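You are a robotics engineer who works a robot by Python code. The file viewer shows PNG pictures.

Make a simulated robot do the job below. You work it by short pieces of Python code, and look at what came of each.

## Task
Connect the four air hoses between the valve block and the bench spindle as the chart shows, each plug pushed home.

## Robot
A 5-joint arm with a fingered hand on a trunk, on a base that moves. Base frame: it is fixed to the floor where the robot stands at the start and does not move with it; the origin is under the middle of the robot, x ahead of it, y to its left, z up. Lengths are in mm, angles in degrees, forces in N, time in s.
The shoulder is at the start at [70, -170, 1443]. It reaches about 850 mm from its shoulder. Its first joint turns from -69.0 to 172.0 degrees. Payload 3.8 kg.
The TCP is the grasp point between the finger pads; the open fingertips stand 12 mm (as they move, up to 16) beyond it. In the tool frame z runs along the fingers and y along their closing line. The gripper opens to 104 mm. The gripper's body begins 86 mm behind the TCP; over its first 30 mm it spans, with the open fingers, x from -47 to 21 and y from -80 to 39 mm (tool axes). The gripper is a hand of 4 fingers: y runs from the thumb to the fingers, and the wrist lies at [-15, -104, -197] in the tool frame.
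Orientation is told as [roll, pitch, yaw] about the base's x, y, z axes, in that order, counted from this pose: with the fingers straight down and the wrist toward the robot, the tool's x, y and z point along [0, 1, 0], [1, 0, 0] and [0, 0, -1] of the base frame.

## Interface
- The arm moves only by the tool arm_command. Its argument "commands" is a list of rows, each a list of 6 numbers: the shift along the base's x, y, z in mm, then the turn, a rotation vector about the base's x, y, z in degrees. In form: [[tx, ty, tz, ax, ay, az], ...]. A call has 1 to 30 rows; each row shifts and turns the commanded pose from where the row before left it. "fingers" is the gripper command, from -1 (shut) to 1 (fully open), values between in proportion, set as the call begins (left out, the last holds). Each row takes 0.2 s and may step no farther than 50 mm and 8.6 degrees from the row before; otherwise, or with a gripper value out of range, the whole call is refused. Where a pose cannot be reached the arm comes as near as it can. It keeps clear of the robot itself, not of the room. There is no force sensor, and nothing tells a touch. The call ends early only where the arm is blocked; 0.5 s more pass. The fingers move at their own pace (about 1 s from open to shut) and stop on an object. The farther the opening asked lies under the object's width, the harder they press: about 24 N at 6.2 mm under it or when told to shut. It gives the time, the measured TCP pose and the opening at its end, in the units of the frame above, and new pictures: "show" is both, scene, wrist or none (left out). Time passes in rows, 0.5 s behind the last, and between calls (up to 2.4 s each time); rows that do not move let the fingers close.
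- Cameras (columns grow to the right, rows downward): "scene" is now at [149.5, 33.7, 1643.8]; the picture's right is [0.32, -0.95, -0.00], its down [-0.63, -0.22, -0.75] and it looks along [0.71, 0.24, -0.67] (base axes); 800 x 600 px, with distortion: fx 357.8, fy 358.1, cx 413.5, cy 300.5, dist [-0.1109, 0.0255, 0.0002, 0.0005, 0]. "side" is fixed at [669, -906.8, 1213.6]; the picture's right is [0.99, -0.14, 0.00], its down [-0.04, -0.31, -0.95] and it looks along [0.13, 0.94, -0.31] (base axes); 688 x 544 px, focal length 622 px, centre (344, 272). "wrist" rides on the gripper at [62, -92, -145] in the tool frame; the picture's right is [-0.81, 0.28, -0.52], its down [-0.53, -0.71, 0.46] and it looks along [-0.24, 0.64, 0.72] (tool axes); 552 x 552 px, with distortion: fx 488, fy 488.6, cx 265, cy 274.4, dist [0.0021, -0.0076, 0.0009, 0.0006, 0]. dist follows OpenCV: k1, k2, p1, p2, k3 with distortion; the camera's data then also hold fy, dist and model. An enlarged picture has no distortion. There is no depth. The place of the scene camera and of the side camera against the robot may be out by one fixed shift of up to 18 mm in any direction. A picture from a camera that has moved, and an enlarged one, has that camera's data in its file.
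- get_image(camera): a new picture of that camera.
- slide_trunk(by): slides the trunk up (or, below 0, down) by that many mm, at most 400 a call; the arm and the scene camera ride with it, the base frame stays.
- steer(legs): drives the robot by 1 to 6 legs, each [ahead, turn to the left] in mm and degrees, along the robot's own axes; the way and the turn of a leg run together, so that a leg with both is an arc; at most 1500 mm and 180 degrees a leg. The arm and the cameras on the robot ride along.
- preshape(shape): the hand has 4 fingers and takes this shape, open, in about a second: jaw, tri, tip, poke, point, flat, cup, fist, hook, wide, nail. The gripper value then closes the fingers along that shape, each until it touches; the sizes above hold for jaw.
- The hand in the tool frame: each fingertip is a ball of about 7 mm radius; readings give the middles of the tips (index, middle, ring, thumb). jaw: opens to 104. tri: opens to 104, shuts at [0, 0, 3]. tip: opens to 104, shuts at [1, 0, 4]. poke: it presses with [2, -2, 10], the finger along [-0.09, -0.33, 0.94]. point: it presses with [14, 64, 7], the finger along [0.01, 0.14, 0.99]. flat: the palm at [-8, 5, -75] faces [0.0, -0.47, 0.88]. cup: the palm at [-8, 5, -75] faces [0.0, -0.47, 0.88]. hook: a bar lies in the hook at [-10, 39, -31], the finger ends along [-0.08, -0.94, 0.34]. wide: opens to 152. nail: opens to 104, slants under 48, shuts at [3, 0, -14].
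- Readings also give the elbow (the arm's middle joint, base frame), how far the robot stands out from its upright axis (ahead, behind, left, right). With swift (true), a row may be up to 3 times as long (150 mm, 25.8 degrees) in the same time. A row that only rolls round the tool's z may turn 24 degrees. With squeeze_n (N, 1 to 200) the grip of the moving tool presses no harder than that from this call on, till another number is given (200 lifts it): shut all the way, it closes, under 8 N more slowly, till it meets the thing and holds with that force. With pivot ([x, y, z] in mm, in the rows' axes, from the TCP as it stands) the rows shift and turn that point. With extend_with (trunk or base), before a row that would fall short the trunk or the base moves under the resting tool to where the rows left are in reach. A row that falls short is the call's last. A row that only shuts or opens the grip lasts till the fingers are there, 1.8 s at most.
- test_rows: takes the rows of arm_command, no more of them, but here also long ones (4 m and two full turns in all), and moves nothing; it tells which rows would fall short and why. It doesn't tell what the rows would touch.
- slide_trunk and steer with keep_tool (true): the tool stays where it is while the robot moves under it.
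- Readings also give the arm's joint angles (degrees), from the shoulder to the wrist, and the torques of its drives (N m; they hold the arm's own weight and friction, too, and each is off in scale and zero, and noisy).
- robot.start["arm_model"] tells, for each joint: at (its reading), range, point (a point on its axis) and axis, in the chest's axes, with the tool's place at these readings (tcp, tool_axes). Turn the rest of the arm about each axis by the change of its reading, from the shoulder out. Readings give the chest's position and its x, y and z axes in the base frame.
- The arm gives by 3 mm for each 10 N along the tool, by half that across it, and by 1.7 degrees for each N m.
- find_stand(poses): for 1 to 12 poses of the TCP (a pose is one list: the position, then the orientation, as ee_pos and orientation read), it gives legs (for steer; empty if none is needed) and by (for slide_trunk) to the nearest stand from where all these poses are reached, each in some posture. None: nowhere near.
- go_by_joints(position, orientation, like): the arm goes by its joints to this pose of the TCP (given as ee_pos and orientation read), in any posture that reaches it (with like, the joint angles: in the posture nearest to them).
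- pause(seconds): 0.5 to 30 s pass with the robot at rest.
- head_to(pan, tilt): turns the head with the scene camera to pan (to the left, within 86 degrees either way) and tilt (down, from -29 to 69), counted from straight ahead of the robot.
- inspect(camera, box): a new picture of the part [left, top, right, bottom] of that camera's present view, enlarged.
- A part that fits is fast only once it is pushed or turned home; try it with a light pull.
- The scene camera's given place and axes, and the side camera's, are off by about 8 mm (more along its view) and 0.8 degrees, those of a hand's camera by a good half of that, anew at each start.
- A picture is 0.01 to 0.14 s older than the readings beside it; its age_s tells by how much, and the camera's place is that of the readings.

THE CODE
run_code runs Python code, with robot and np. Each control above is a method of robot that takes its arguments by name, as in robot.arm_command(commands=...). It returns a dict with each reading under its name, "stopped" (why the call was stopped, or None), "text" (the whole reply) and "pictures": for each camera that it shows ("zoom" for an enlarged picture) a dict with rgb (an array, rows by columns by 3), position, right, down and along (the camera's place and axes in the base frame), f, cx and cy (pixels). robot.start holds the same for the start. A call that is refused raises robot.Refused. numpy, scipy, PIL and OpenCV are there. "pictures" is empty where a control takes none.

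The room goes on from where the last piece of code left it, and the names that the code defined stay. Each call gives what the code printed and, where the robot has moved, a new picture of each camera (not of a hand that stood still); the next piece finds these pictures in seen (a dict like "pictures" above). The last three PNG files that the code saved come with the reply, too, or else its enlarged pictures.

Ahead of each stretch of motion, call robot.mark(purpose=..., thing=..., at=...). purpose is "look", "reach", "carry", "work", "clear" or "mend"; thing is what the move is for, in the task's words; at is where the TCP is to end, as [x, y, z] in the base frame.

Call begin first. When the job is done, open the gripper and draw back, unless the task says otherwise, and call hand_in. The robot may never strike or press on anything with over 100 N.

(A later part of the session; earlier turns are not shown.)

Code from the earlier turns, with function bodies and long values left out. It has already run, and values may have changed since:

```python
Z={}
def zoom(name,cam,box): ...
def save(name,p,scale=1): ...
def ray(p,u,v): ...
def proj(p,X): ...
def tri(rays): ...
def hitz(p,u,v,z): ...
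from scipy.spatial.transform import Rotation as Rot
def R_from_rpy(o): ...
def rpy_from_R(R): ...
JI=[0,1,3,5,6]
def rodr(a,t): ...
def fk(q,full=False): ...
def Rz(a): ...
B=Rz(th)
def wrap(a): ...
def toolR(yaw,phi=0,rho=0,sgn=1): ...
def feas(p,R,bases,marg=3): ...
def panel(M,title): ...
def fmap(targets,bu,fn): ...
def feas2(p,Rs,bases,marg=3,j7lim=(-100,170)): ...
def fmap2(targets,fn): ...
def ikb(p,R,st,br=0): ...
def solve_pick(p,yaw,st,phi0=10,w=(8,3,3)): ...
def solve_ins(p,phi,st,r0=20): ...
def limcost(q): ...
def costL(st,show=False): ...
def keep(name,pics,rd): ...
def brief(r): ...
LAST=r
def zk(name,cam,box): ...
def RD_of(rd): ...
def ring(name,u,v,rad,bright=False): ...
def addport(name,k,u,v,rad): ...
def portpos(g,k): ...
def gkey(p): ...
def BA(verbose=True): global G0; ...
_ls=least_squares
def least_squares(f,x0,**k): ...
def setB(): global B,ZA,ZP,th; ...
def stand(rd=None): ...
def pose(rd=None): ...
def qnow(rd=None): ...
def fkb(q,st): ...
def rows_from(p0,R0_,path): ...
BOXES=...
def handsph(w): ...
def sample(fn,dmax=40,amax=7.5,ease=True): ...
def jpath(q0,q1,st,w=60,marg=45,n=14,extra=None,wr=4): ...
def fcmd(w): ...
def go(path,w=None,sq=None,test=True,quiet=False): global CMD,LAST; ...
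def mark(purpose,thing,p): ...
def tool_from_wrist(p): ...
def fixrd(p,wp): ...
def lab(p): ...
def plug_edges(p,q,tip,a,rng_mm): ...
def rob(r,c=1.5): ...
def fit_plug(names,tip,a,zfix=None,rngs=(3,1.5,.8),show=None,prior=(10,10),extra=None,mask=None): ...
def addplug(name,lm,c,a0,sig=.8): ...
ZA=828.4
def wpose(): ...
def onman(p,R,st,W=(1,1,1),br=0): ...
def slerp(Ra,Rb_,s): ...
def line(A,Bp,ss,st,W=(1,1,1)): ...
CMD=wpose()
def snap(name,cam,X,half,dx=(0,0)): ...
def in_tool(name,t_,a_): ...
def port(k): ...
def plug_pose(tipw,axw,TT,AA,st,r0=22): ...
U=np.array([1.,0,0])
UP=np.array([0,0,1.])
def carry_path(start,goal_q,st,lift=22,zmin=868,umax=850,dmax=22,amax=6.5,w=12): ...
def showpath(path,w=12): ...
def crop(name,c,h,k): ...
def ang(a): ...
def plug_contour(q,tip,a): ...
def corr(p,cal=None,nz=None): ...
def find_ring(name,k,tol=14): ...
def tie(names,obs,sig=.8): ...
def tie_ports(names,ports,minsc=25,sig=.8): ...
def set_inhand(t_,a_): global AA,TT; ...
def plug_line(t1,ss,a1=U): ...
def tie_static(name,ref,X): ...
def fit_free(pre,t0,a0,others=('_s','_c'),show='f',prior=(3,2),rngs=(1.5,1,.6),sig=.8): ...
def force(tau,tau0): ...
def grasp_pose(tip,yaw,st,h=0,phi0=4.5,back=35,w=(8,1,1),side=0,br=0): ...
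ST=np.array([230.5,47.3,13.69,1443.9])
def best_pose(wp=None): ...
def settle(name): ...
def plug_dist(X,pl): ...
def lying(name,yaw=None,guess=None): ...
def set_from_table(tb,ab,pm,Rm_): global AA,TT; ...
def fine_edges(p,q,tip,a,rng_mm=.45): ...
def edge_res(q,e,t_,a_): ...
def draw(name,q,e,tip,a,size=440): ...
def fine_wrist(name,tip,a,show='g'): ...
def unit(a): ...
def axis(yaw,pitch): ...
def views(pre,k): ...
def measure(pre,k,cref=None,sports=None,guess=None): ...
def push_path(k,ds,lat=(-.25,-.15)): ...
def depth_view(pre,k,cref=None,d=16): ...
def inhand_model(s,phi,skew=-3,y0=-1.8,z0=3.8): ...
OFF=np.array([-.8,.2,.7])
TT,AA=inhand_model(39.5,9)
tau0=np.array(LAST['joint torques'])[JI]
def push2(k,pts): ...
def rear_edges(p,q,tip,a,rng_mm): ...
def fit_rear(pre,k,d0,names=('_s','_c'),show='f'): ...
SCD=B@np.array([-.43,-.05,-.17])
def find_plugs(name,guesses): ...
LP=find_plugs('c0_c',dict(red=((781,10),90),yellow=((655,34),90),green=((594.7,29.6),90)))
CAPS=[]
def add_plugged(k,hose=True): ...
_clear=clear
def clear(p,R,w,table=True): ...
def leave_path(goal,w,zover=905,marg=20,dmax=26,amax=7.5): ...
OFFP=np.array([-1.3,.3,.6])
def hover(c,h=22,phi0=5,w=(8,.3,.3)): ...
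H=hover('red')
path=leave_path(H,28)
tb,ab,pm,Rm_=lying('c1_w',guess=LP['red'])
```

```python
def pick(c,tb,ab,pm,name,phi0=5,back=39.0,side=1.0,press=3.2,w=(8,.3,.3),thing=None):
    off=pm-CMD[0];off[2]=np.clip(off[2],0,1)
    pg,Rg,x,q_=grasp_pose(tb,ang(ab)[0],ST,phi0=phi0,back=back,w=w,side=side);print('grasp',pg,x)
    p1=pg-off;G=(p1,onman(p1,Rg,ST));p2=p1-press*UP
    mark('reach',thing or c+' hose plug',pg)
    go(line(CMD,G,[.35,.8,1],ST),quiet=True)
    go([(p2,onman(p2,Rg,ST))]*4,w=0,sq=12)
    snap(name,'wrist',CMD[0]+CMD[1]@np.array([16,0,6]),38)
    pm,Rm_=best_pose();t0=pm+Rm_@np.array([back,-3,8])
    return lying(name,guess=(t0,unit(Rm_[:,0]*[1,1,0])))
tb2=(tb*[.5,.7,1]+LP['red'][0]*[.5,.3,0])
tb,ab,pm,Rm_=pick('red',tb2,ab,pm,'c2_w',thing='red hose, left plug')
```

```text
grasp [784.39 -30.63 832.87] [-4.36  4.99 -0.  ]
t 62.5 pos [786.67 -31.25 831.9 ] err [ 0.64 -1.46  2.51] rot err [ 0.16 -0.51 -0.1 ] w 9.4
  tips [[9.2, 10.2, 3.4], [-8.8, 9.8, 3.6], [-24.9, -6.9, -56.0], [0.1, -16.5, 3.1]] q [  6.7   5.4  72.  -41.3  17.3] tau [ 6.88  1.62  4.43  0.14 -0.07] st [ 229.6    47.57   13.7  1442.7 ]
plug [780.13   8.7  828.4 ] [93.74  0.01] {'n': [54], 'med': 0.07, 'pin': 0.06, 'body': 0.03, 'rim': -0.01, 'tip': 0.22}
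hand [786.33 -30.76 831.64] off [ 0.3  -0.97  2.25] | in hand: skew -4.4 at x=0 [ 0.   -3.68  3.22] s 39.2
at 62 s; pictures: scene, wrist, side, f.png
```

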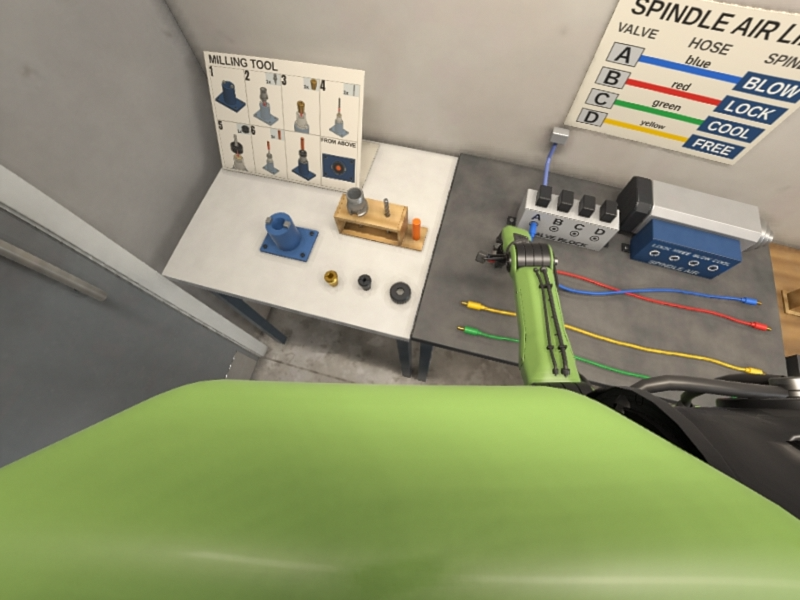

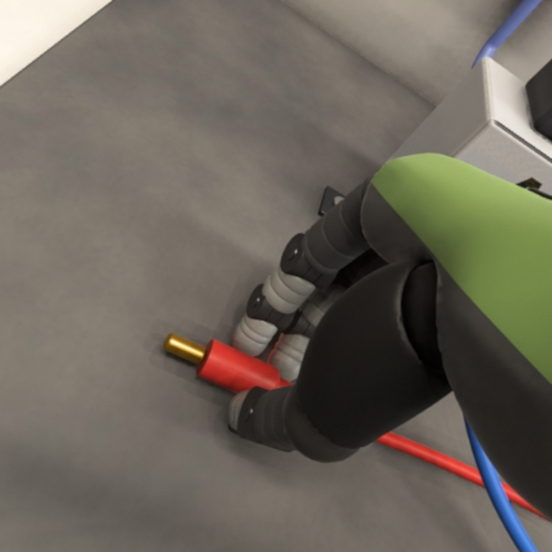

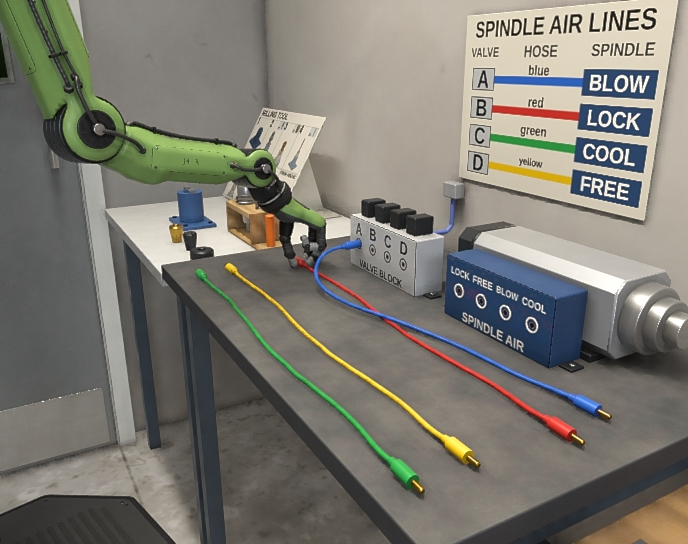

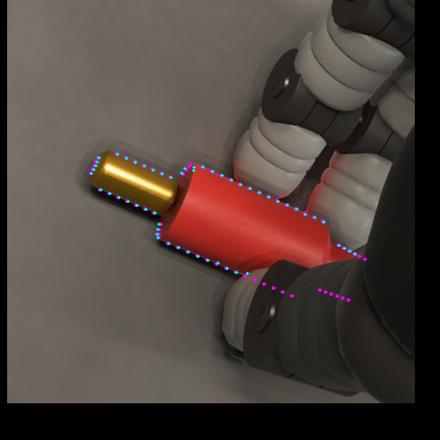

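```python
set_from_table(tb,ab,pm,Rm_)
def plug_clear(p,R):
    X=np.array([p+R@(TT-s*AA) for s in(3,20,42,55,75)]);rr=np.array([3.5,7.5,7.5,4.5,3.5]);d=1e3
    for A,Bq,r_ in CAPS:
        e=Bq-A;t=np.clip((X-A)@e/(e@e),0,1);d=min(d,(np.linalg.norm(X-A-t[:,None]*e,axis=1)-rr-r_).min())
    for lo,hi in BOXES:
        d=min(d,(np.linalg.norm(np.maximum(np.maximum(np.array(lo)-X,X-np.array(hi)),0),axis=1)-rr).min())
    return d
from scipy.interpolate import CubicSpline,PchipInterpolator
def via_path(vias,goal,dmax=24,amax=7.5,wp=(1,4,4)):
    """vias: (grip centre, plug yaw); the plug stays about level, its roll is left to the arm"""
    a0=CMD[1]@AA;P=np.array([CMD[0]]+[v[0] for v in vias]+[goal[0]],float);Y=np.array([ang(a0)[0]]+[v[1] for v in vias]+[ang(goal[1]@AA)[0]],float)
    t=np.r_[0,np.cumsum(np.sqrt(np.linalg.norm(np.diff(P,axis=0),axis=1)**2+(np.diff(Y)*1.5)**2))];t/=t[-1]
    cp=PchipInterpolator(t,P);cy=PchipInterpolator(t,Y);SS=np.linspace(0,1,41);Rs=[CMD[1]]
    for s in SS[1:]:
        p=cp(s);Rprev=Rs[-1];tgt=axis(float(cy(s)),0)
        def f(x):
            R=Rot.from_rotvec(x-1,degrees=True).as_matrix()@Rprev;q,res=ikb(p,R,ST);e=ang(R@AA)
            if not np.isfinite(res): return np.ones(7)*1e3
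            return np.r_[res*100,wrap(e[0]-cy(s))*1.,e[1]*1.,(x-1)*.25,max(0,q[4]-168)*3]
        x=_ls(f,np.ones(3)).x-1;Rs.append(Rot.from_rotvec(x,degrees=True).as_matrix()@Rprev)
    Qs=np.array([ikb(cp(s),R,ST)[0] for s,R in zip(SS,Rs)]);dq=ikb(*goal,ST)[0]-Qs[-1];Qs=Qs+np.outer(SS**4,dq)
    cq=CubicSpline(SS,Qs);path=sample(lambda s:fkb(cq(s),ST),dmax=dmax,amax=amax);path[-1]=goal
    for p,R in path: print(p,ang(R@AA),round(clear(p,R,12)),round(plug_clear(p,R)),ikb(p,R,ST)[0])
    return path
pp,Rp,rho,qp=plug_pose(port('B')-22*U-OFF,U,TT,AA,ST);print(pp,rho,qp)
p0=CMD[0]
path=via_path([(p0+[0,0,12],93),([780,-30,858],80),([774,-38,882],50),([776,-65,902],22),([784,-105,903],6),([798,-138,886],0)],(pp,Rp))
```

```text
[ 817.59 -148.08  871.56] 23.685120466723397 [ 24.22  15.12  57.57 -82.9  103.74]
[786.1  -29.75 841.03] [93.23  0.13] 8 27 [  6.81   5.44  73.86 -44.37  17.75]
[783.99 -29.79 849.72] [89.33  0.89] 15 23 [  9.26   5.51  74.51 -53.57  21.39]
[781.86 -29.86 853.85] [85.12  1.03] 18 20 [ 12.25   5.51  72.91 -61.06  25.05]
[780.04 -29.95 858.15] [80.35  0.71] 17 20 [ 15.24   5.54  70.65 -67.48  29.21]
[778.38 -30.49 863.53] [74.5   0.31] 18 21 [ 17.44   5.69  69.07 -72.66  34.58]
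[776.61 -31.88 869.08] [67.73  0.14] 16 24 [ 18.32   5.96  69.05 -76.47  41.07]
[775.13 -33.98 874.41] [60.65  0.07] 16 28 [ 18.46   6.3   69.95 -79.48  47.97]
[774.25 -36.62 879.64] [53.47  0.05] 16 32 [ 18.29   6.66  71.23 -82.07  55.01]
[774.2  -40.02 885.21] [46.25  0.03] 16 37 [ 18.03   7.07  72.68 -84.46  62.09]
[774.5  -45.36 891.42] [39.    0.02] 19 41 [ 17.62   7.62  74.44 -86.82  69.19]
[775.05 -52.51 897.32] [31.75  0.02] 23 44 [ 17.18   8.29  76.15 -89.03  76.26]
[775.86 -61.57 901.5 ] [24.51  0.02] 25 42 [ 16.79   9.06  77.39 -90.85  83.28]
[777.39 -73.88 902.47] [17.29  0.03] 20 35 [ 16.55  10.04  77.69 -91.96  90.19]
[780.85 -91.54 902.94] [10.12  0.03] 19 25 [ 16.67  11.43  77.21 -92.81  96.83]
[ 786.67 -113.58  901.45] [4.08 0.03] 28 24 [ 17.38  13.13  75.25 -92.86 102.09]
[ 794.26 -132.57  890.71] [0.47 0.03] 25 28 [ 18.8   14.37  70.38 -90.3  104.85]
[ 808.57 -145.    877.88] [0.01 0.03] 27 29 [ 21.94  15.05  62.55 -85.68 104.31]
[ 817.59 -148.08  871.56] [0. 0.] 29 20 [ 24.22  15.12  57.57 -82.9  103.74]
at 62 s; pictures: none, as the robot has not moved
```

```python
mark('carry','red hose plug to valve port B',pp)
r=go(path)
views('c3','B')
t_,a_,tf,af=measure('c3','B',sports='CD')
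```

```text
t 66.6 pos [ 817.08 -148.88  873.  ] err [-0.51 -0.8   1.44] rot err [-0.2  -0.03 -0.4 ] w 7.8
  tips [[8.5, 8.7, 3.7], [-8.8, 8.9, 2.8], [-24.1, -3.7, -65.6], [-0.3, -14.0, 3.6]] q [ 24.   15.2  58.1 -83.5 104. ] tau [12.62  5.32  5.75 -0.09  0.02] st [ 229.98   47.42   13.69 1442.7 ]
   c3_c B 104 [ 0.28 -1.3 ]
  tie [-0.4  -0.04 -0.28] [-0.   0.2]
   c3_s C 111 [0.58 1.87]
   c3_s D 124 [0.52 2.1 ]
  tie [-0.04  0.23  0.54] [-0.1  0.1  0.  -0.2]
  n [53, 16, 20] wrist shift [-0.26  0.32  0.49] sd [0.11 0.13 0.19 0.12 0.24]
three views [-22.66  -0.57  -1.08] [1.98 1.74]
  fine n 97 med 0.015 sd [0.04 0.04 0.26 0.06 0.12]
rim fit     [-22.25  -0.4    0.5 ] [2.08 1.64]
in hand [38.8  -6.53  7.82] [ 0.99 -0.13  0.07] at x=0 [ 0.   -1.63  4.9 ]
at 67 s; pictures: scene, wrist, side, f.png, g.png
```

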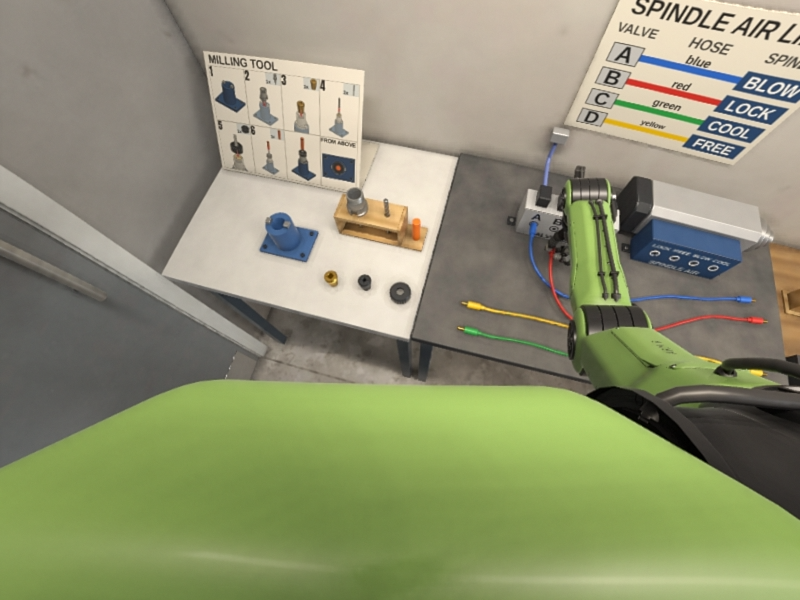

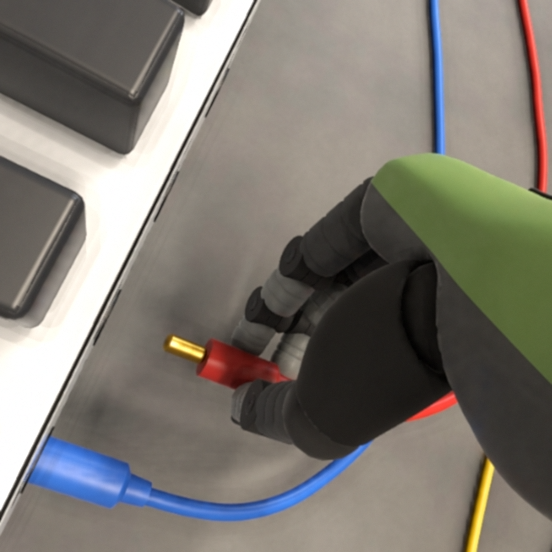

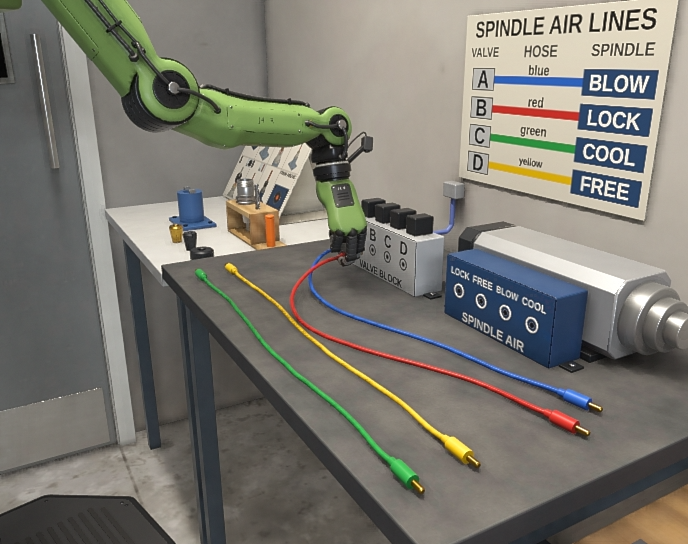

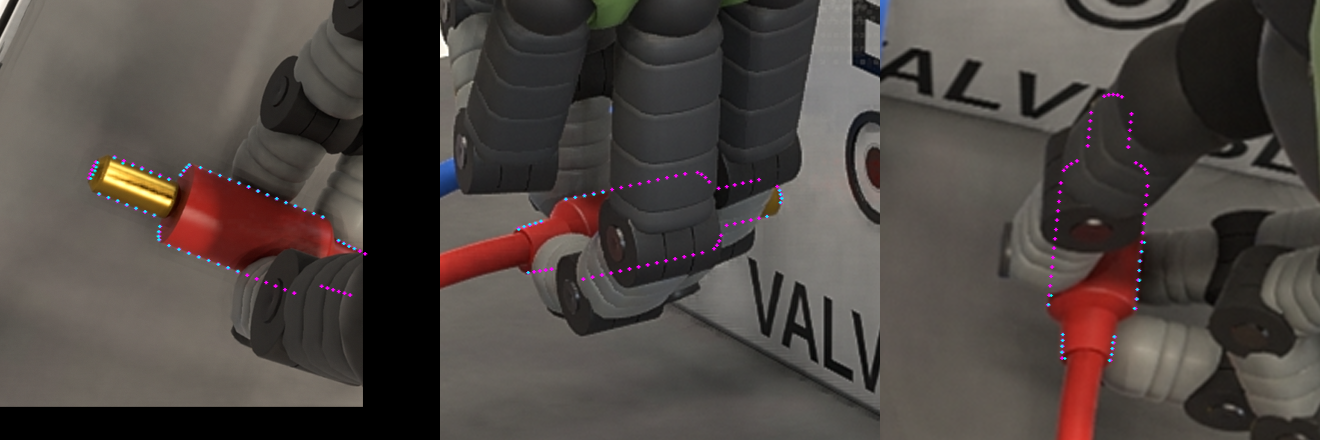

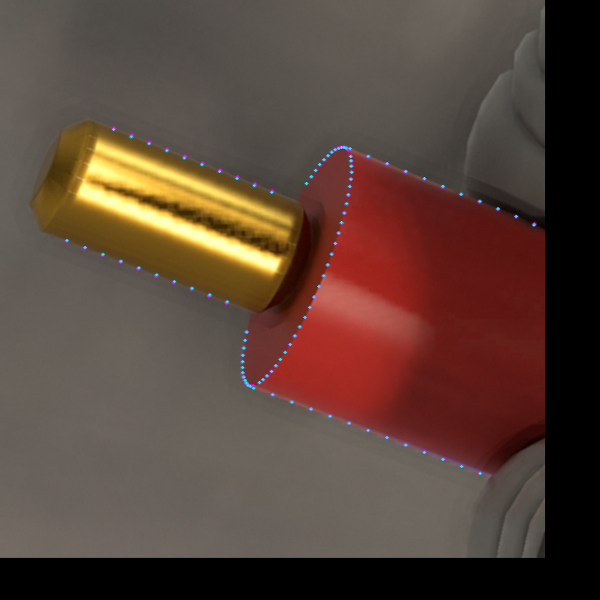

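```python
def blend(t_,a_,tf,af,k,wr=.7):
    """three-view place, with the rim's direction turned about the plug's rear"""
    a=unit(a_*(1-wr)+af*wr) if np.degrees(np.arccos(min(1,a_@af)))<2 else a_
    t=t_+(a-a_)*40;print('used',B.T@t-port(k),ang(B.T@a));return t,a
set_inhand(*blend(t_,a_,tf,af,'B'))
path=plug_line(port('B')+[-2.2,0,0],[.25,.6,.85,1])
mark('carry','red hose plug to valve port B',path[-1][0])
r=go(path)
views('c4','B')
t_,a_,tf,af=measure('c4','B',cref='c3_c',sports='CD');tu,au=blend(t_,a_,tf,af,'B')
```

```text
used [-22.66  -0.52  -1.14] [2.05 1.67]
in hand [37.51 -6.11  6.83] [ 0.99 -0.12  0.08]
rho 24.6 q [ 31.02  14.84  46.95 -80.85 103.95]
t 67.7 pos [ 837.44 -146.58  874.2 ] err [-0.55 -0.35  0.43] rot err [-0.09  0.03 -0.16] w 7.8
  tips [[8.5, 8.7, 3.7], [-8.8, 8.9, 2.8], [-24.1, -3.7, -65.6], [-0.3, -14.0, 3.6]] q [ 30.5  14.8  48.1 -81.6 104.3] tau [13.93  4.4   5.73 -0.1  -0.04] st [ 230.29   47.41   13.69 1442.7 ]
  static c4_c 33 of 33 [-0.56 -0.2  -0.23]
   c4_s C 100 [0.58 1.77]
   c4_s D 123 [0.53 2.1 ]
  tie [-0.05  0.24  0.52] [-0.1  0.1  0.  -0.3]
  n [45, 18, 19] wrist shift [-0.72  0.44  0.43] sd [0.13 0.13 0.18 0.13 0.23]
three views [-2.99  1.09  0.51] [0.24 0.28]
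  fine n 96 med 0.019 sd [0.05 0.05 0.27 0.07 0.12]
rim fit     [-2.82  1.14  1.26] [0.28 0.1 ]
in hand [39.07 -7.01  7.2 ] [ 0.99 -0.13  0.07] at x=0 [ 0.   -1.87  4.3 ]
used [-2.99  1.11  0.43] [0.27 0.15]
at 68 s; pictures: scene, wrist, side, f.png, g.png
```

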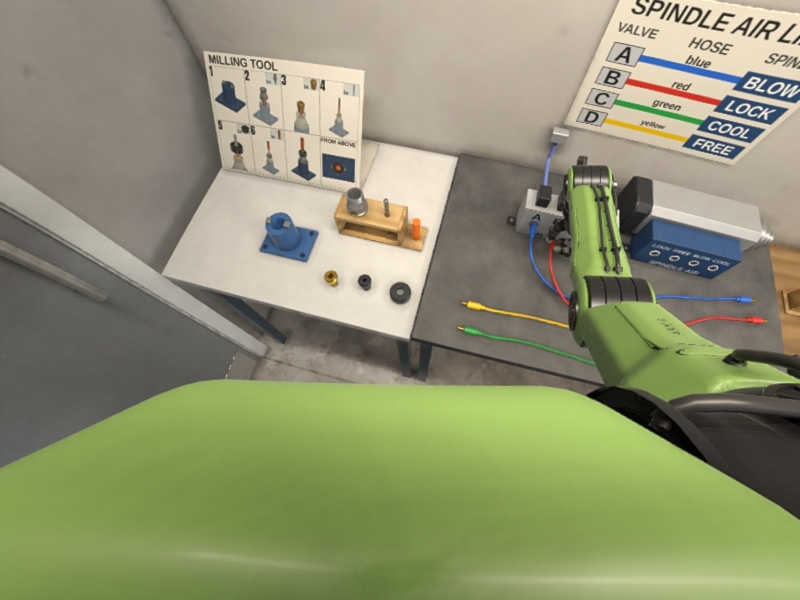

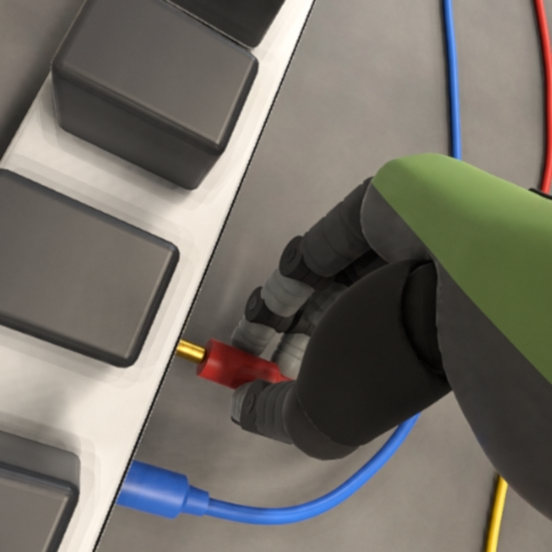

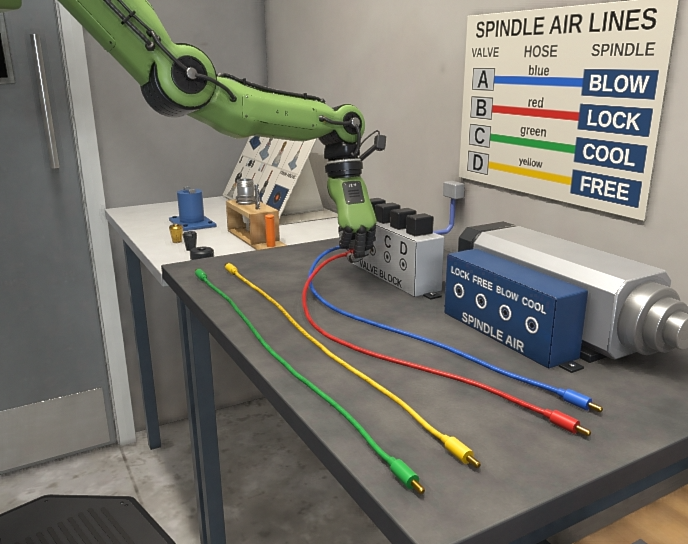

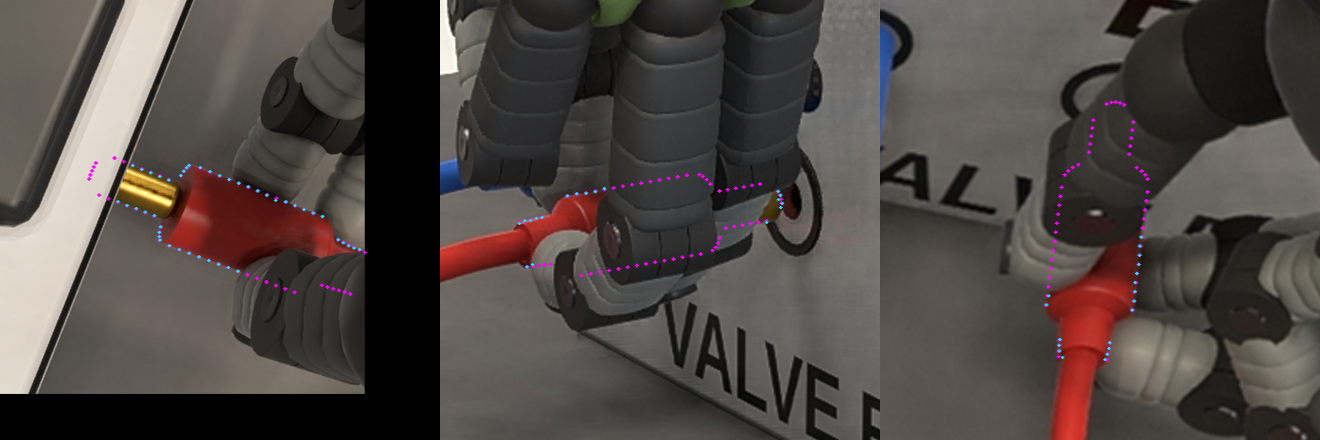

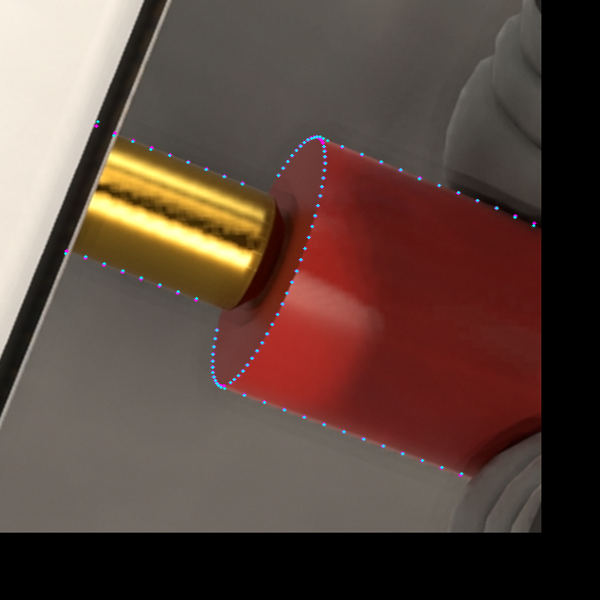

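```python
def enter(k,pre,cref,sports,thing,aim=(-.25,-.05)):
    global tau0
    set_inhand(tu,au);tau0=np.array(LAST['joint torques'])[JI];d0=(B.T@tu-port(k))[0]
    path=push2(k,[(max(d0+.5,-2.2),*aim),(-1,*aim),(1.5,*aim),(4.2,*aim)])
    mark('work',thing,path[-1][0]+12*U)
    r=go(path);print('force',force(np.array(LAST['joint torques'])[JI],tau0))
    views(pre,k)
    return measure(pre,k,cref=cref,sports=sports,guess=(B@(port(k)+[2.8,0,0]),B@U))
t_,a_,tf,af=enter('B','c5','c3_c','CD','red hose plug into valve port B')
```

```text
in hand [36.59 -7.19  6.82] [ 0.99 -0.13  0.07]
rho 24.9 q [ 33.36  14.9   42.75 -79.09 103.64]
t 68.7 pos [ 841.86 -147.35  873.6 ] err [-3.3   0.07  0.22] rot err [-0.17 -0.16 -0.09] w 7.7
  tips [[8.5, 8.7, 3.7], [-8.8, 8.9, 2.8], [-24.1, -3.7, -65.6], [-0.3, -14.0, 3.6]] q [ 32.4  15.   44.8 -80.1 103.8] tau [15.21  5.03  5.89  0.27  0.02] st [ 229.75   47.4    13.69 1442.7 ]
force [ 1.94 -0.61  0.11]
  static c5_c 31 of 34 [-0.62  0.01 -0.23]
   c5_s C 87 [0.58 1.77]
   c5_s D 122 [0.53 2.06]
  tie [-0.05  0.23  0.52] [-0.1  0.1  0.  -0.3]
  n [35, 14, 20] wrist shift [0.05 0.22 0.21] sd [0.58 0.27 0.37 0.2  0.47]
three views [ 1.53 -0.32  0.63] [0.49 0.24]
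  fine n 41 med 0.035 sd [0.09 0.07 0.33 0.15 0.67]
rim fit     [ 1.15 -0.15  2.98] [1.02 5.52]
in hand [36.77 -7.45  6.65] [ 0.99 -0.14  0.08] at x=0 [ 0.   -2.42  3.8 ]
at 69 s; pictures: scene, wrist, side, f.png, g.png
```

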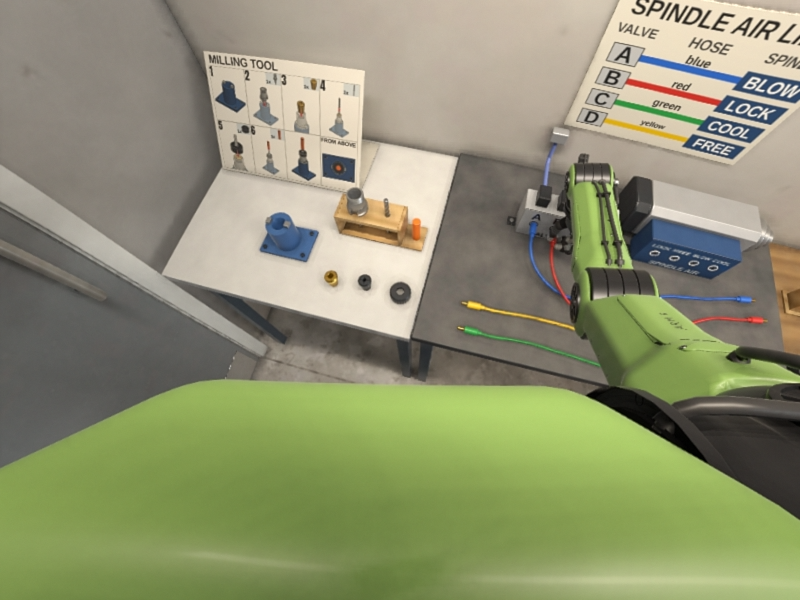

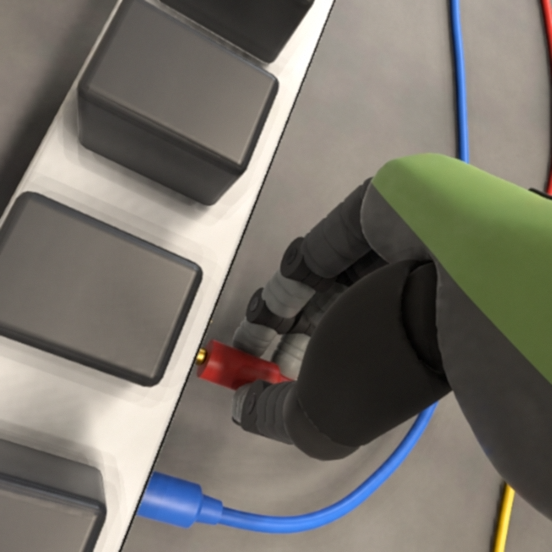

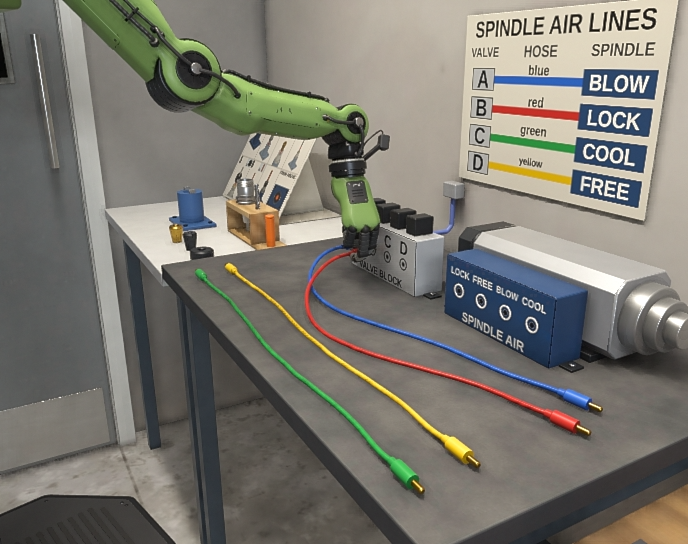

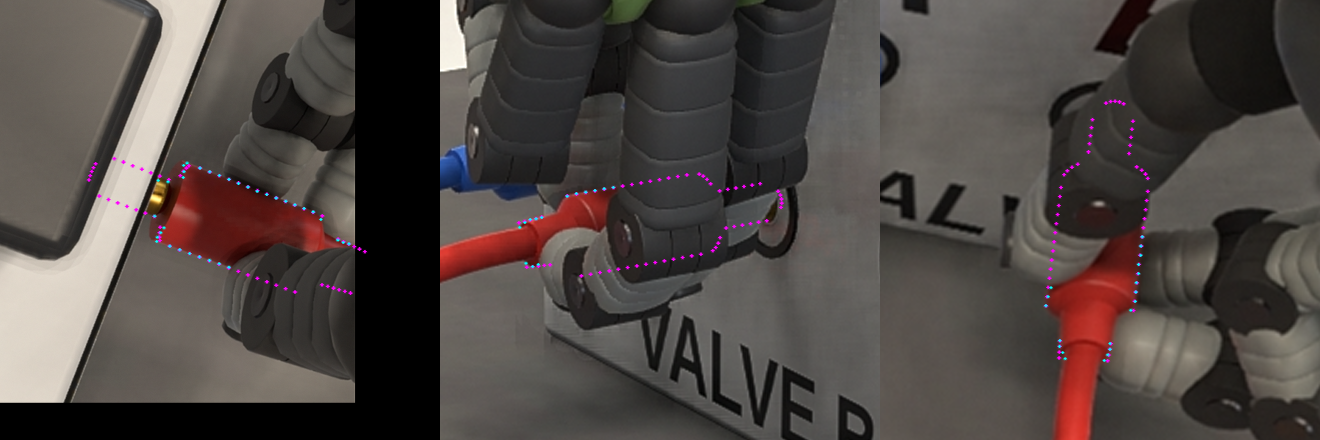

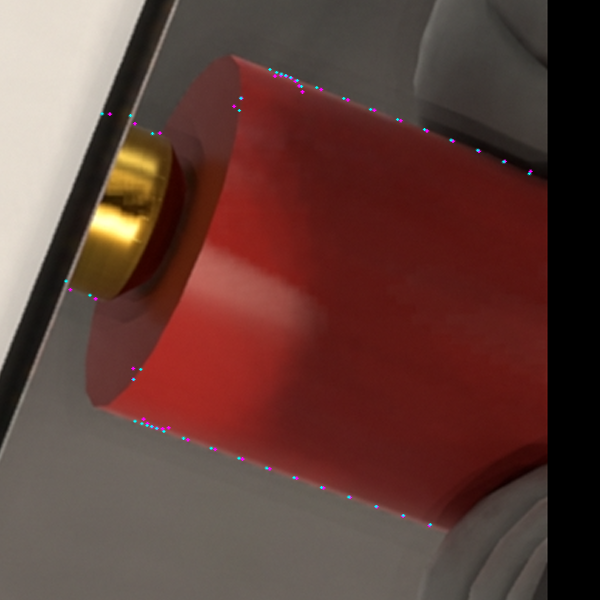

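```python
fit_rear('c4','B',-3,show=None);fit_rear('c5','B',3);fit_rear('b3','A',3.6,show=None);
uc=proj(corr(Z['c5_s']),B@port('B'))[0];save('c',np.hstack([crop('c4_s',uc,40,6),crop('c5_s',uc,40,6)]))
```

```text
c4 depth, yaw, pitch [-2.13 -0.95 -0.34] n [(20, np.int64(10)), (29, np.int64(11))]
c5 depth, yaw, pitch [ 3.8   0.86 -0.63] n [(21, np.int64(10)), (29, np.int64(11))]
b3 depth, yaw, pitch [ 3.12 -0.04 -0.02] n [(30, np.int64(11)), (33, np.int64(11))]
at 69 s; pictures: f.png, c.png
```

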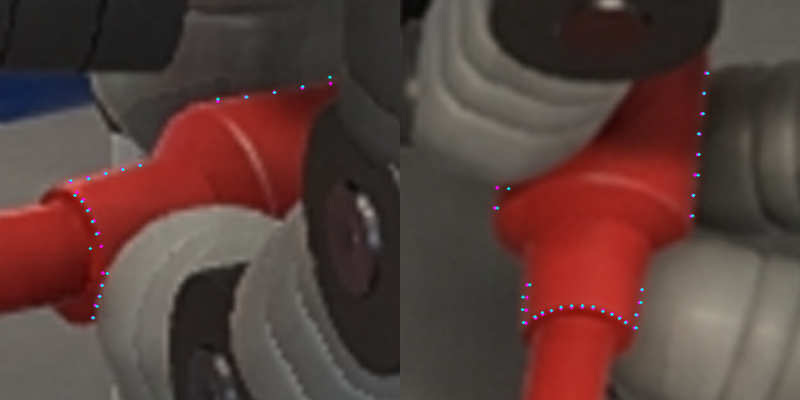

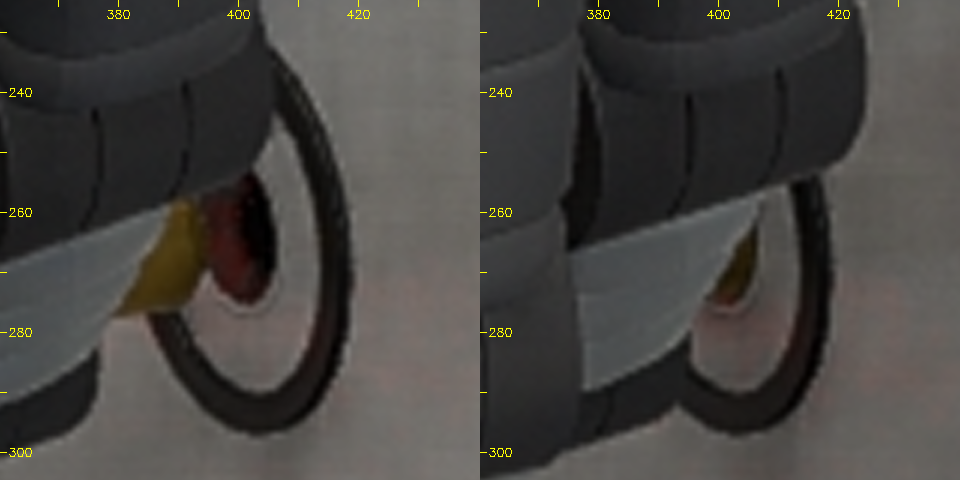

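```python
def home(k,pre,cref,thing,v0=0,z0=0,dend=29,cv=.06,cz=.15):
    ds=[7,10,13.5,17,20.5,24,27,dend];pts=[(d,v0+cv*max(0,d-10),z0+cz*max(0,d-10)) for d in ds]
    path=push2(k,pts);mark('work',thing,push2(k,[(16,0,0)])[0][0])
    r=go(path,sq=22,w=0);print('force',force(np.array(LAST['joint torques'])[JI],tau0))
    depth_view(pre,k,cref);return fit_rear(pre,k,15.5)
home('B','c6','c3_c','red hose plug into valve port B',v0=.1,z0=-.3);
```

```text
rho 26.5 q [ 43.13  14.92  25.08 -70.74 101.71]
rho 25.5 q [ 37.42  14.89  35.4  -75.61 102.82]
t 70.8 pos [ 857.97 -148.21  874.4 ] err [-11.99  -2.2   -1.46] rot err [-0.44  0.93 -0.39] w 5.3
  tips [[7.5, 9.4, 4.2], [-8.8, 8.9, 2.8], [-24.1, -3.7, -65.6], [-3.2, -13.2, 2.9]] q [ 41.3  14.9  28.1 -73.2 102.2] tau [26.04  3.78 10.95  4.48  0.56] st [ 225.47   46.62   13.68 1442.6 ]
force [18.9   2.71  0.82]
  static c6_c 27 of 35 [-0.38 -0.14 -0.16]
c6 depth, yaw, pitch [16.44  1.47 -0.26] n [(26, np.int64(11)), (29, np.int64(11))]
at 71 s; pictures: scene, wrist, side, d.png, f.png
```

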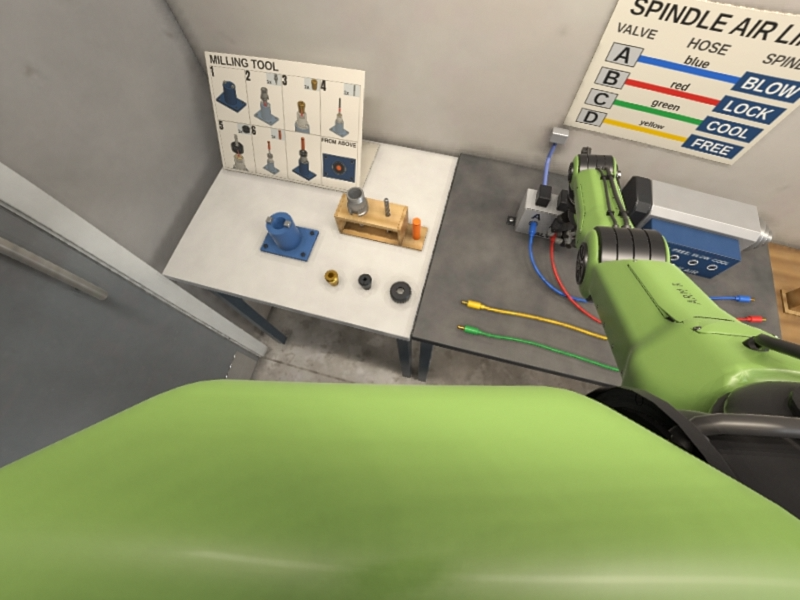

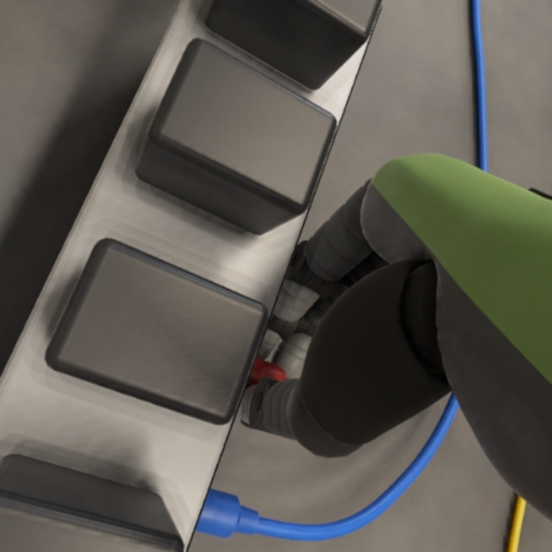

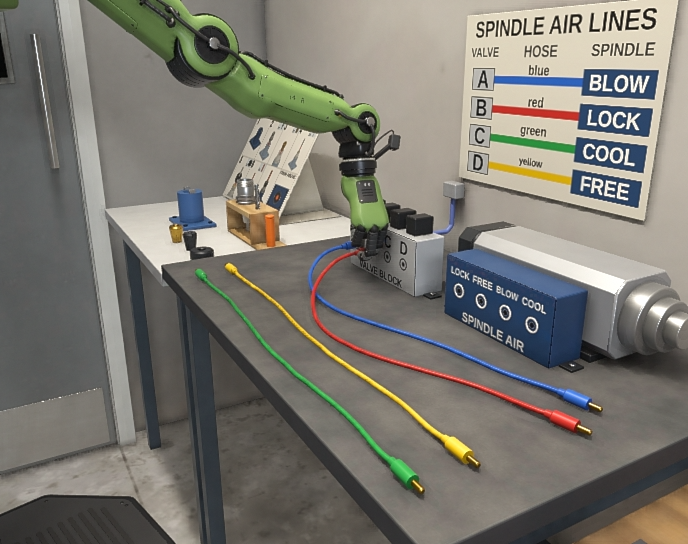

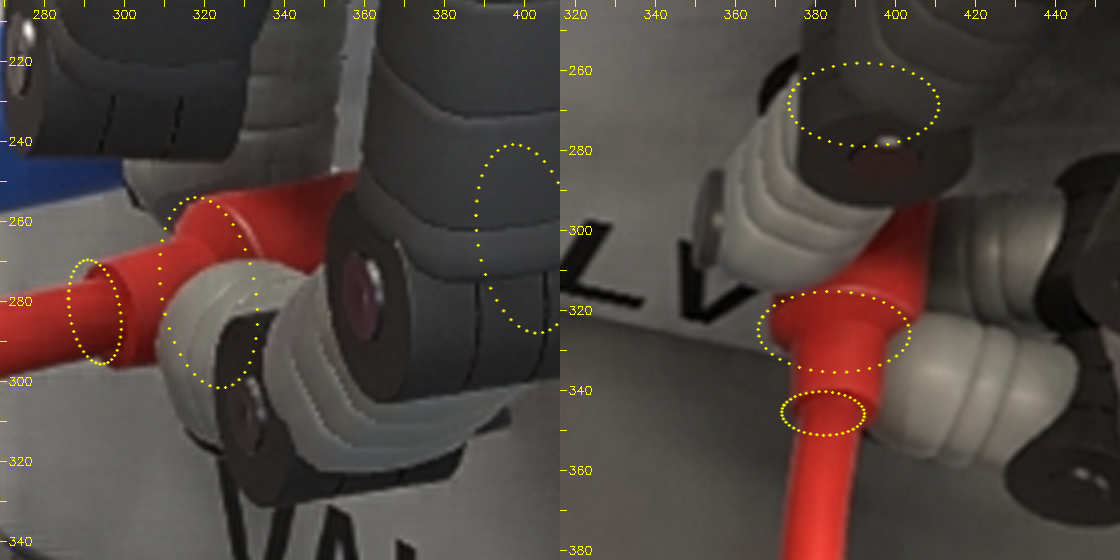

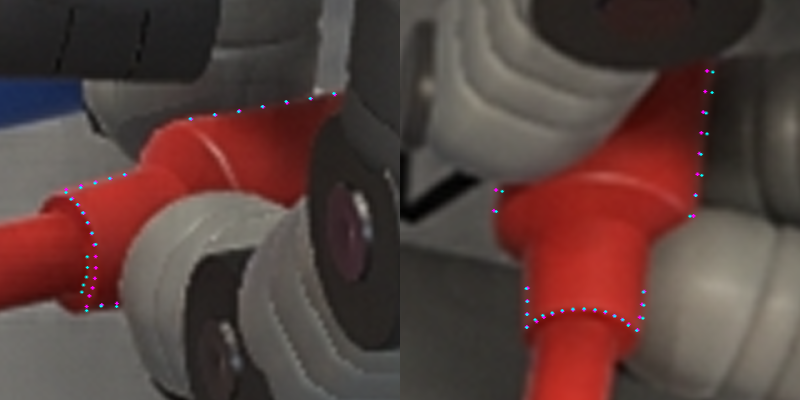

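```python
def pull(k,pre,cref,thing,v0=0,z0=0):
    path=push2(k,[(24,v0+.6,z0+1.9),(19,v0,z0+.6),(15,v0-.2,z0),(13,v0-.3,z0-.2)])
    mark('work','light pull on '+thing,path[-1][0]+3*U)
    r=go(path,sq=14,w=0);print('force',force(np.array(LAST['joint torques'])[JI],tau0))
    depth_view(pre,k,cref);return fit_rear(pre,k,16)
pull('B','c7','c3_c','red plug in valve port B',v0=0,z0=-.3)
for dz in(-50,-70,-90):
    st=ST+[0,0,0,dz]
    for k in 'CD':
        tt,aa=inhand_model(38.5,4,-7.5);print(dz,k,[np.r_[plug_pose(port(k)+[d,0,3],U,tt,aa,st)[2:]] for d in(-22,29)])
    for c in('green','yellow'): print(c,grasp_pose(LP[c][0],ang(LP[c][1])[0],st,phi0=6,back=39.3,w=(8,.3,.3))[2:])
```

```text
rho 25.4 q [ 36.36  14.9   37.23 -76.44 103.02]
t 72.1 pos [ 854.78 -148.68  874.1 ] err [ 0.82 -1.18  1.21] rot err [-0.16 -0.31 -0.14] w 5.1
  tips [[9.0, 8.7, 4.4], [-8.5, 9.5, 2.7], [-24.1, -3.7, -65.6], [-1.5, -13.9, 2.9]] q [ 35.7  15.   39.1 -77.4 103.3] tau [13.27  3.94  3.7  -0.85 -0.16] st [ 231.65   47.84   13.72 1443.3 ]
force [-3.53  0.4   1.06]
  static c7_c 29 of 33 [-0.54 -0.01 -0.2 ]
c7 depth, yaw, pitch [16.45  0.95  0.06] n [(22, np.int64(9)), (28, np.int64(11))]
-50 C [array([ 18.94,  24.09,  20.11,  66.57, -94.95, 103.27]), array([ 21.78,  36.77,  19.6 ,  45.45, -85.6 ,  99.94])]
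-50 D [array([ 15.38,  23.78,  24.08,  64.03, -92.37, 101.57]), array([ 19.2 ,  37.71,  23.31,  41.15, -82.19,  97.32])]
green (array([6.97, 6.01, 0.  ]), array([-25.42,  -1.02, 111.87, -49.05,   8.44]))
yellow (array([4.73, 6.01, 0.  ]), array([-15.39,   0.54, 105.06, -52.27,  10.81]))
-70 C [array([ 18.43,  23.99,  20.67,  70.6 , -98.93, 103.05]), array([ 21.21,  35.81,  20.07,  51.09, -90.35,  99.9 ])]
-70 D [array([ 14.73,  23.5 ,  24.75,  68.24, -96.37, 101.36]), array([ 18.42,  36.33,  23.85,  47.51, -87.26,  97.41])]
green (array([7.01, 6.01, 0.  ]), array([-25.87,  -1.09, 116.19, -52.92,   8.34]))
yellow (array([4.71, 6.01, 0.  ]), array([-15.65,   0.57, 109.29, -56.25,  10.86]))
-90 C [array([  17.97,   24.16,   21.23,   74.2 , -102.73,  102.74]), array([ 20.74,  35.36,  20.55,  55.79, -94.64,  99.73])]
-90 D [array([  14.14,   23.51,   25.43,   72.  , -100.17,  101.06]), array([ 17.79,  35.59,  24.42,  52.64, -91.72,  97.3 ])]
green (array([7.06, 6.01, 0.  ]), array([-26.1 ,  -1.16, 120.34, -56.85,   8.24]))
yellow (array([4.68, 6.01, 0.  ]), array([-15.67,   0.6 , 113.33, -60.26,  10.91]))
at 72 s; pictures: scene, wrist, side, d.png, f.png
```

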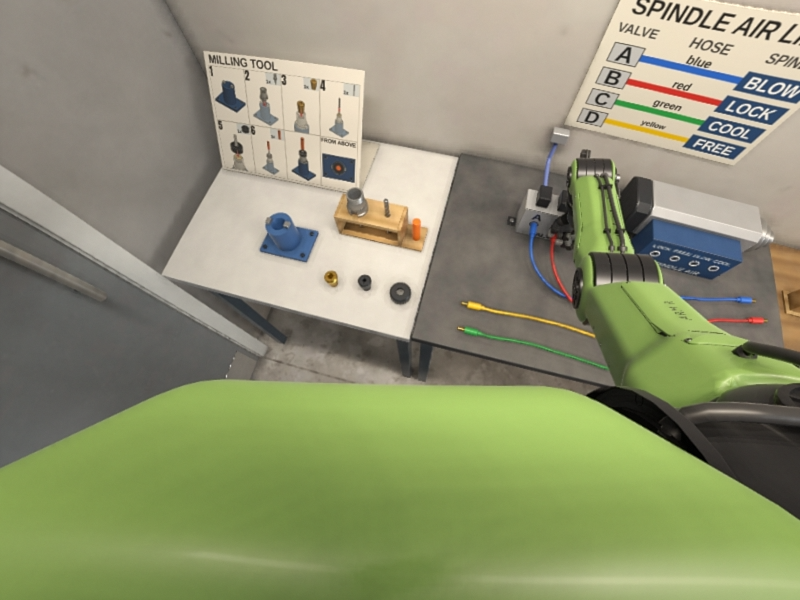

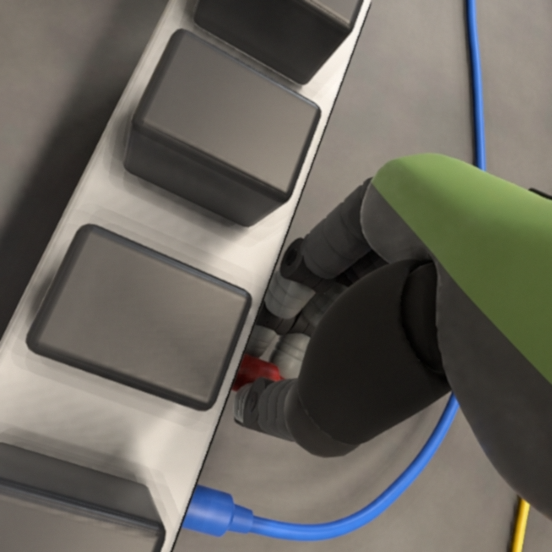

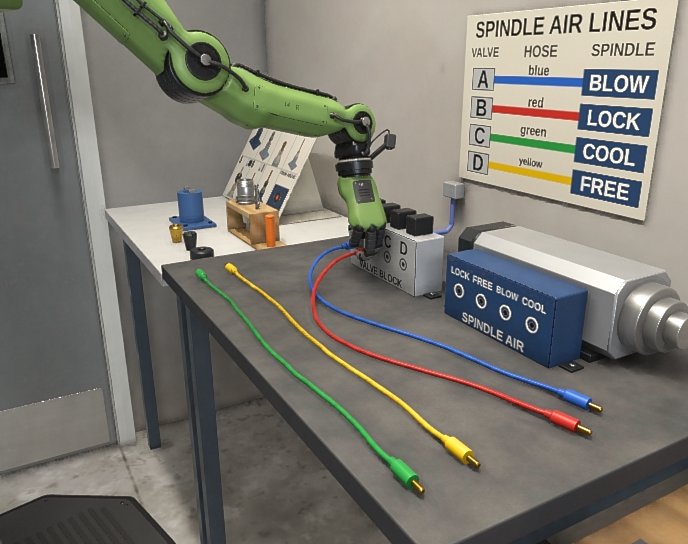

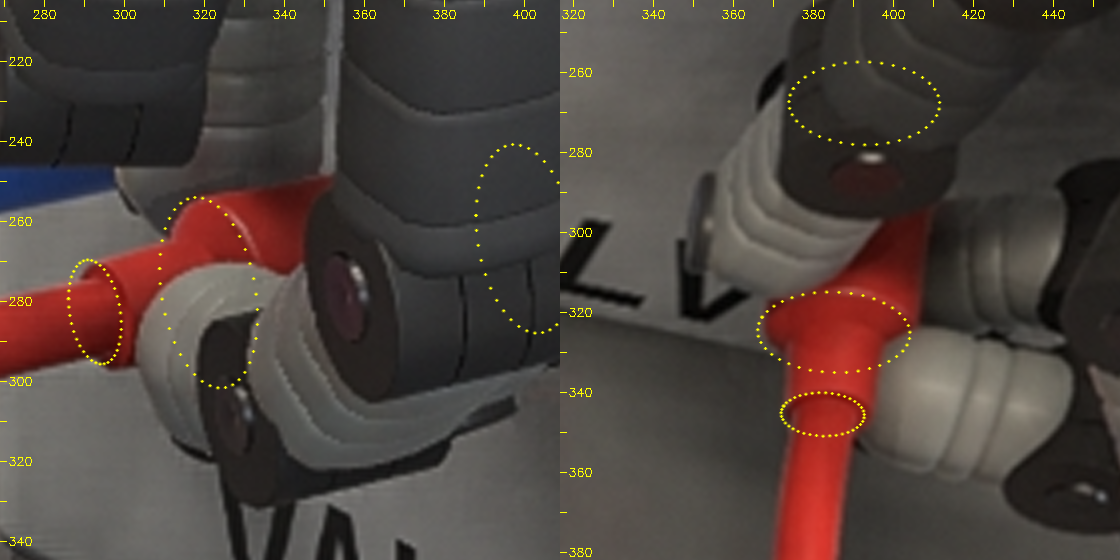

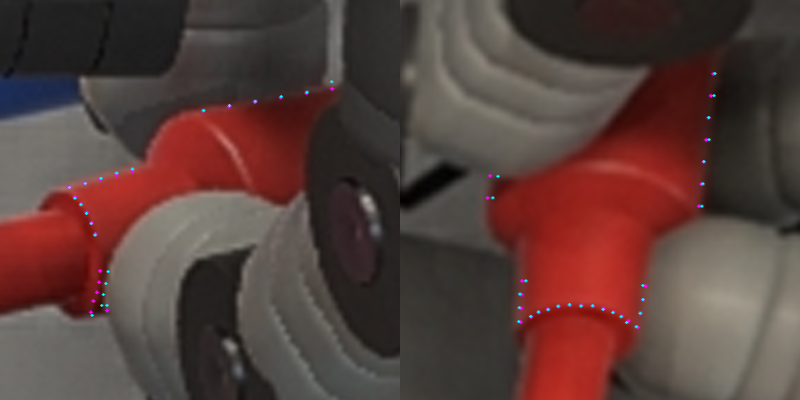

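```python
add_plugged('B')
ST_old=ST.copy();ST=ST+[0,0,0,-50];H=hover('green',phi0=6);ST=ST_old
H50=(H[0]+50*UP,H[1]);path=leave_path(H50,28,dmax=32)
mark('reach','green hose, left plug',H[0]-22*UP)
r=go(path,w=30)
r=robot.slide_trunk(by=-50);LAST=r;brief(r)
ST=ST+[0,0,0,-50];CMD=H
snap('d1_w','wrist',LP['green'][0]-22*LP['green'][1],42)
tb,ab,pm,Rm_=lying('d1_w',guess=LP['green']);print(stand())
```

```text
green [594.66 -10.53 855.02] [7.02 6.01 0.  ] [-25.91  -1.1  116.61 -53.31   8.33]
20 clear [2, 3, 8, 13, 15, 20, 21, 20, 23, 27, 31, 31, 35, 42, 50, 61, 64, 66, 69, 71] z [873, 875, 885, 897, 901, 906, 909, 911, 911, 910, 908, 906, 904, 903, 901, 900, 900, 901, 903, 904]
NOT RUN: would fall short: row 20 (row 20: the arm would meet the robot's body; short by 3.0 mm and 1.0 degrees; no clear posture reaches the last pose from here; it does with the base -100.0 mm ahead and 0.0 to the left; with extend_with the robot looks for a place from which the rows are in reach)
fingertips at the last pose, as now bent (base frame): [[561.0, 220.0, 902.0], [569.0, 205.0, 901.0], [568.0, 177.0, 967.0], [545.0, 200.0, 901.0]]
Traceback (most recent call last):
  File "code84", line 6, in <module>
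    r=go(path,w=30)
  File "code24", line 10, in go
    print('NOT RUN:',t_['text']);raise RuntimeError('short')
                                 ^^^^^^^^^^^^^^^^^^^^^^^^^^^
RuntimeError: short
at 72 s; pictures: scene, wrist, side
```

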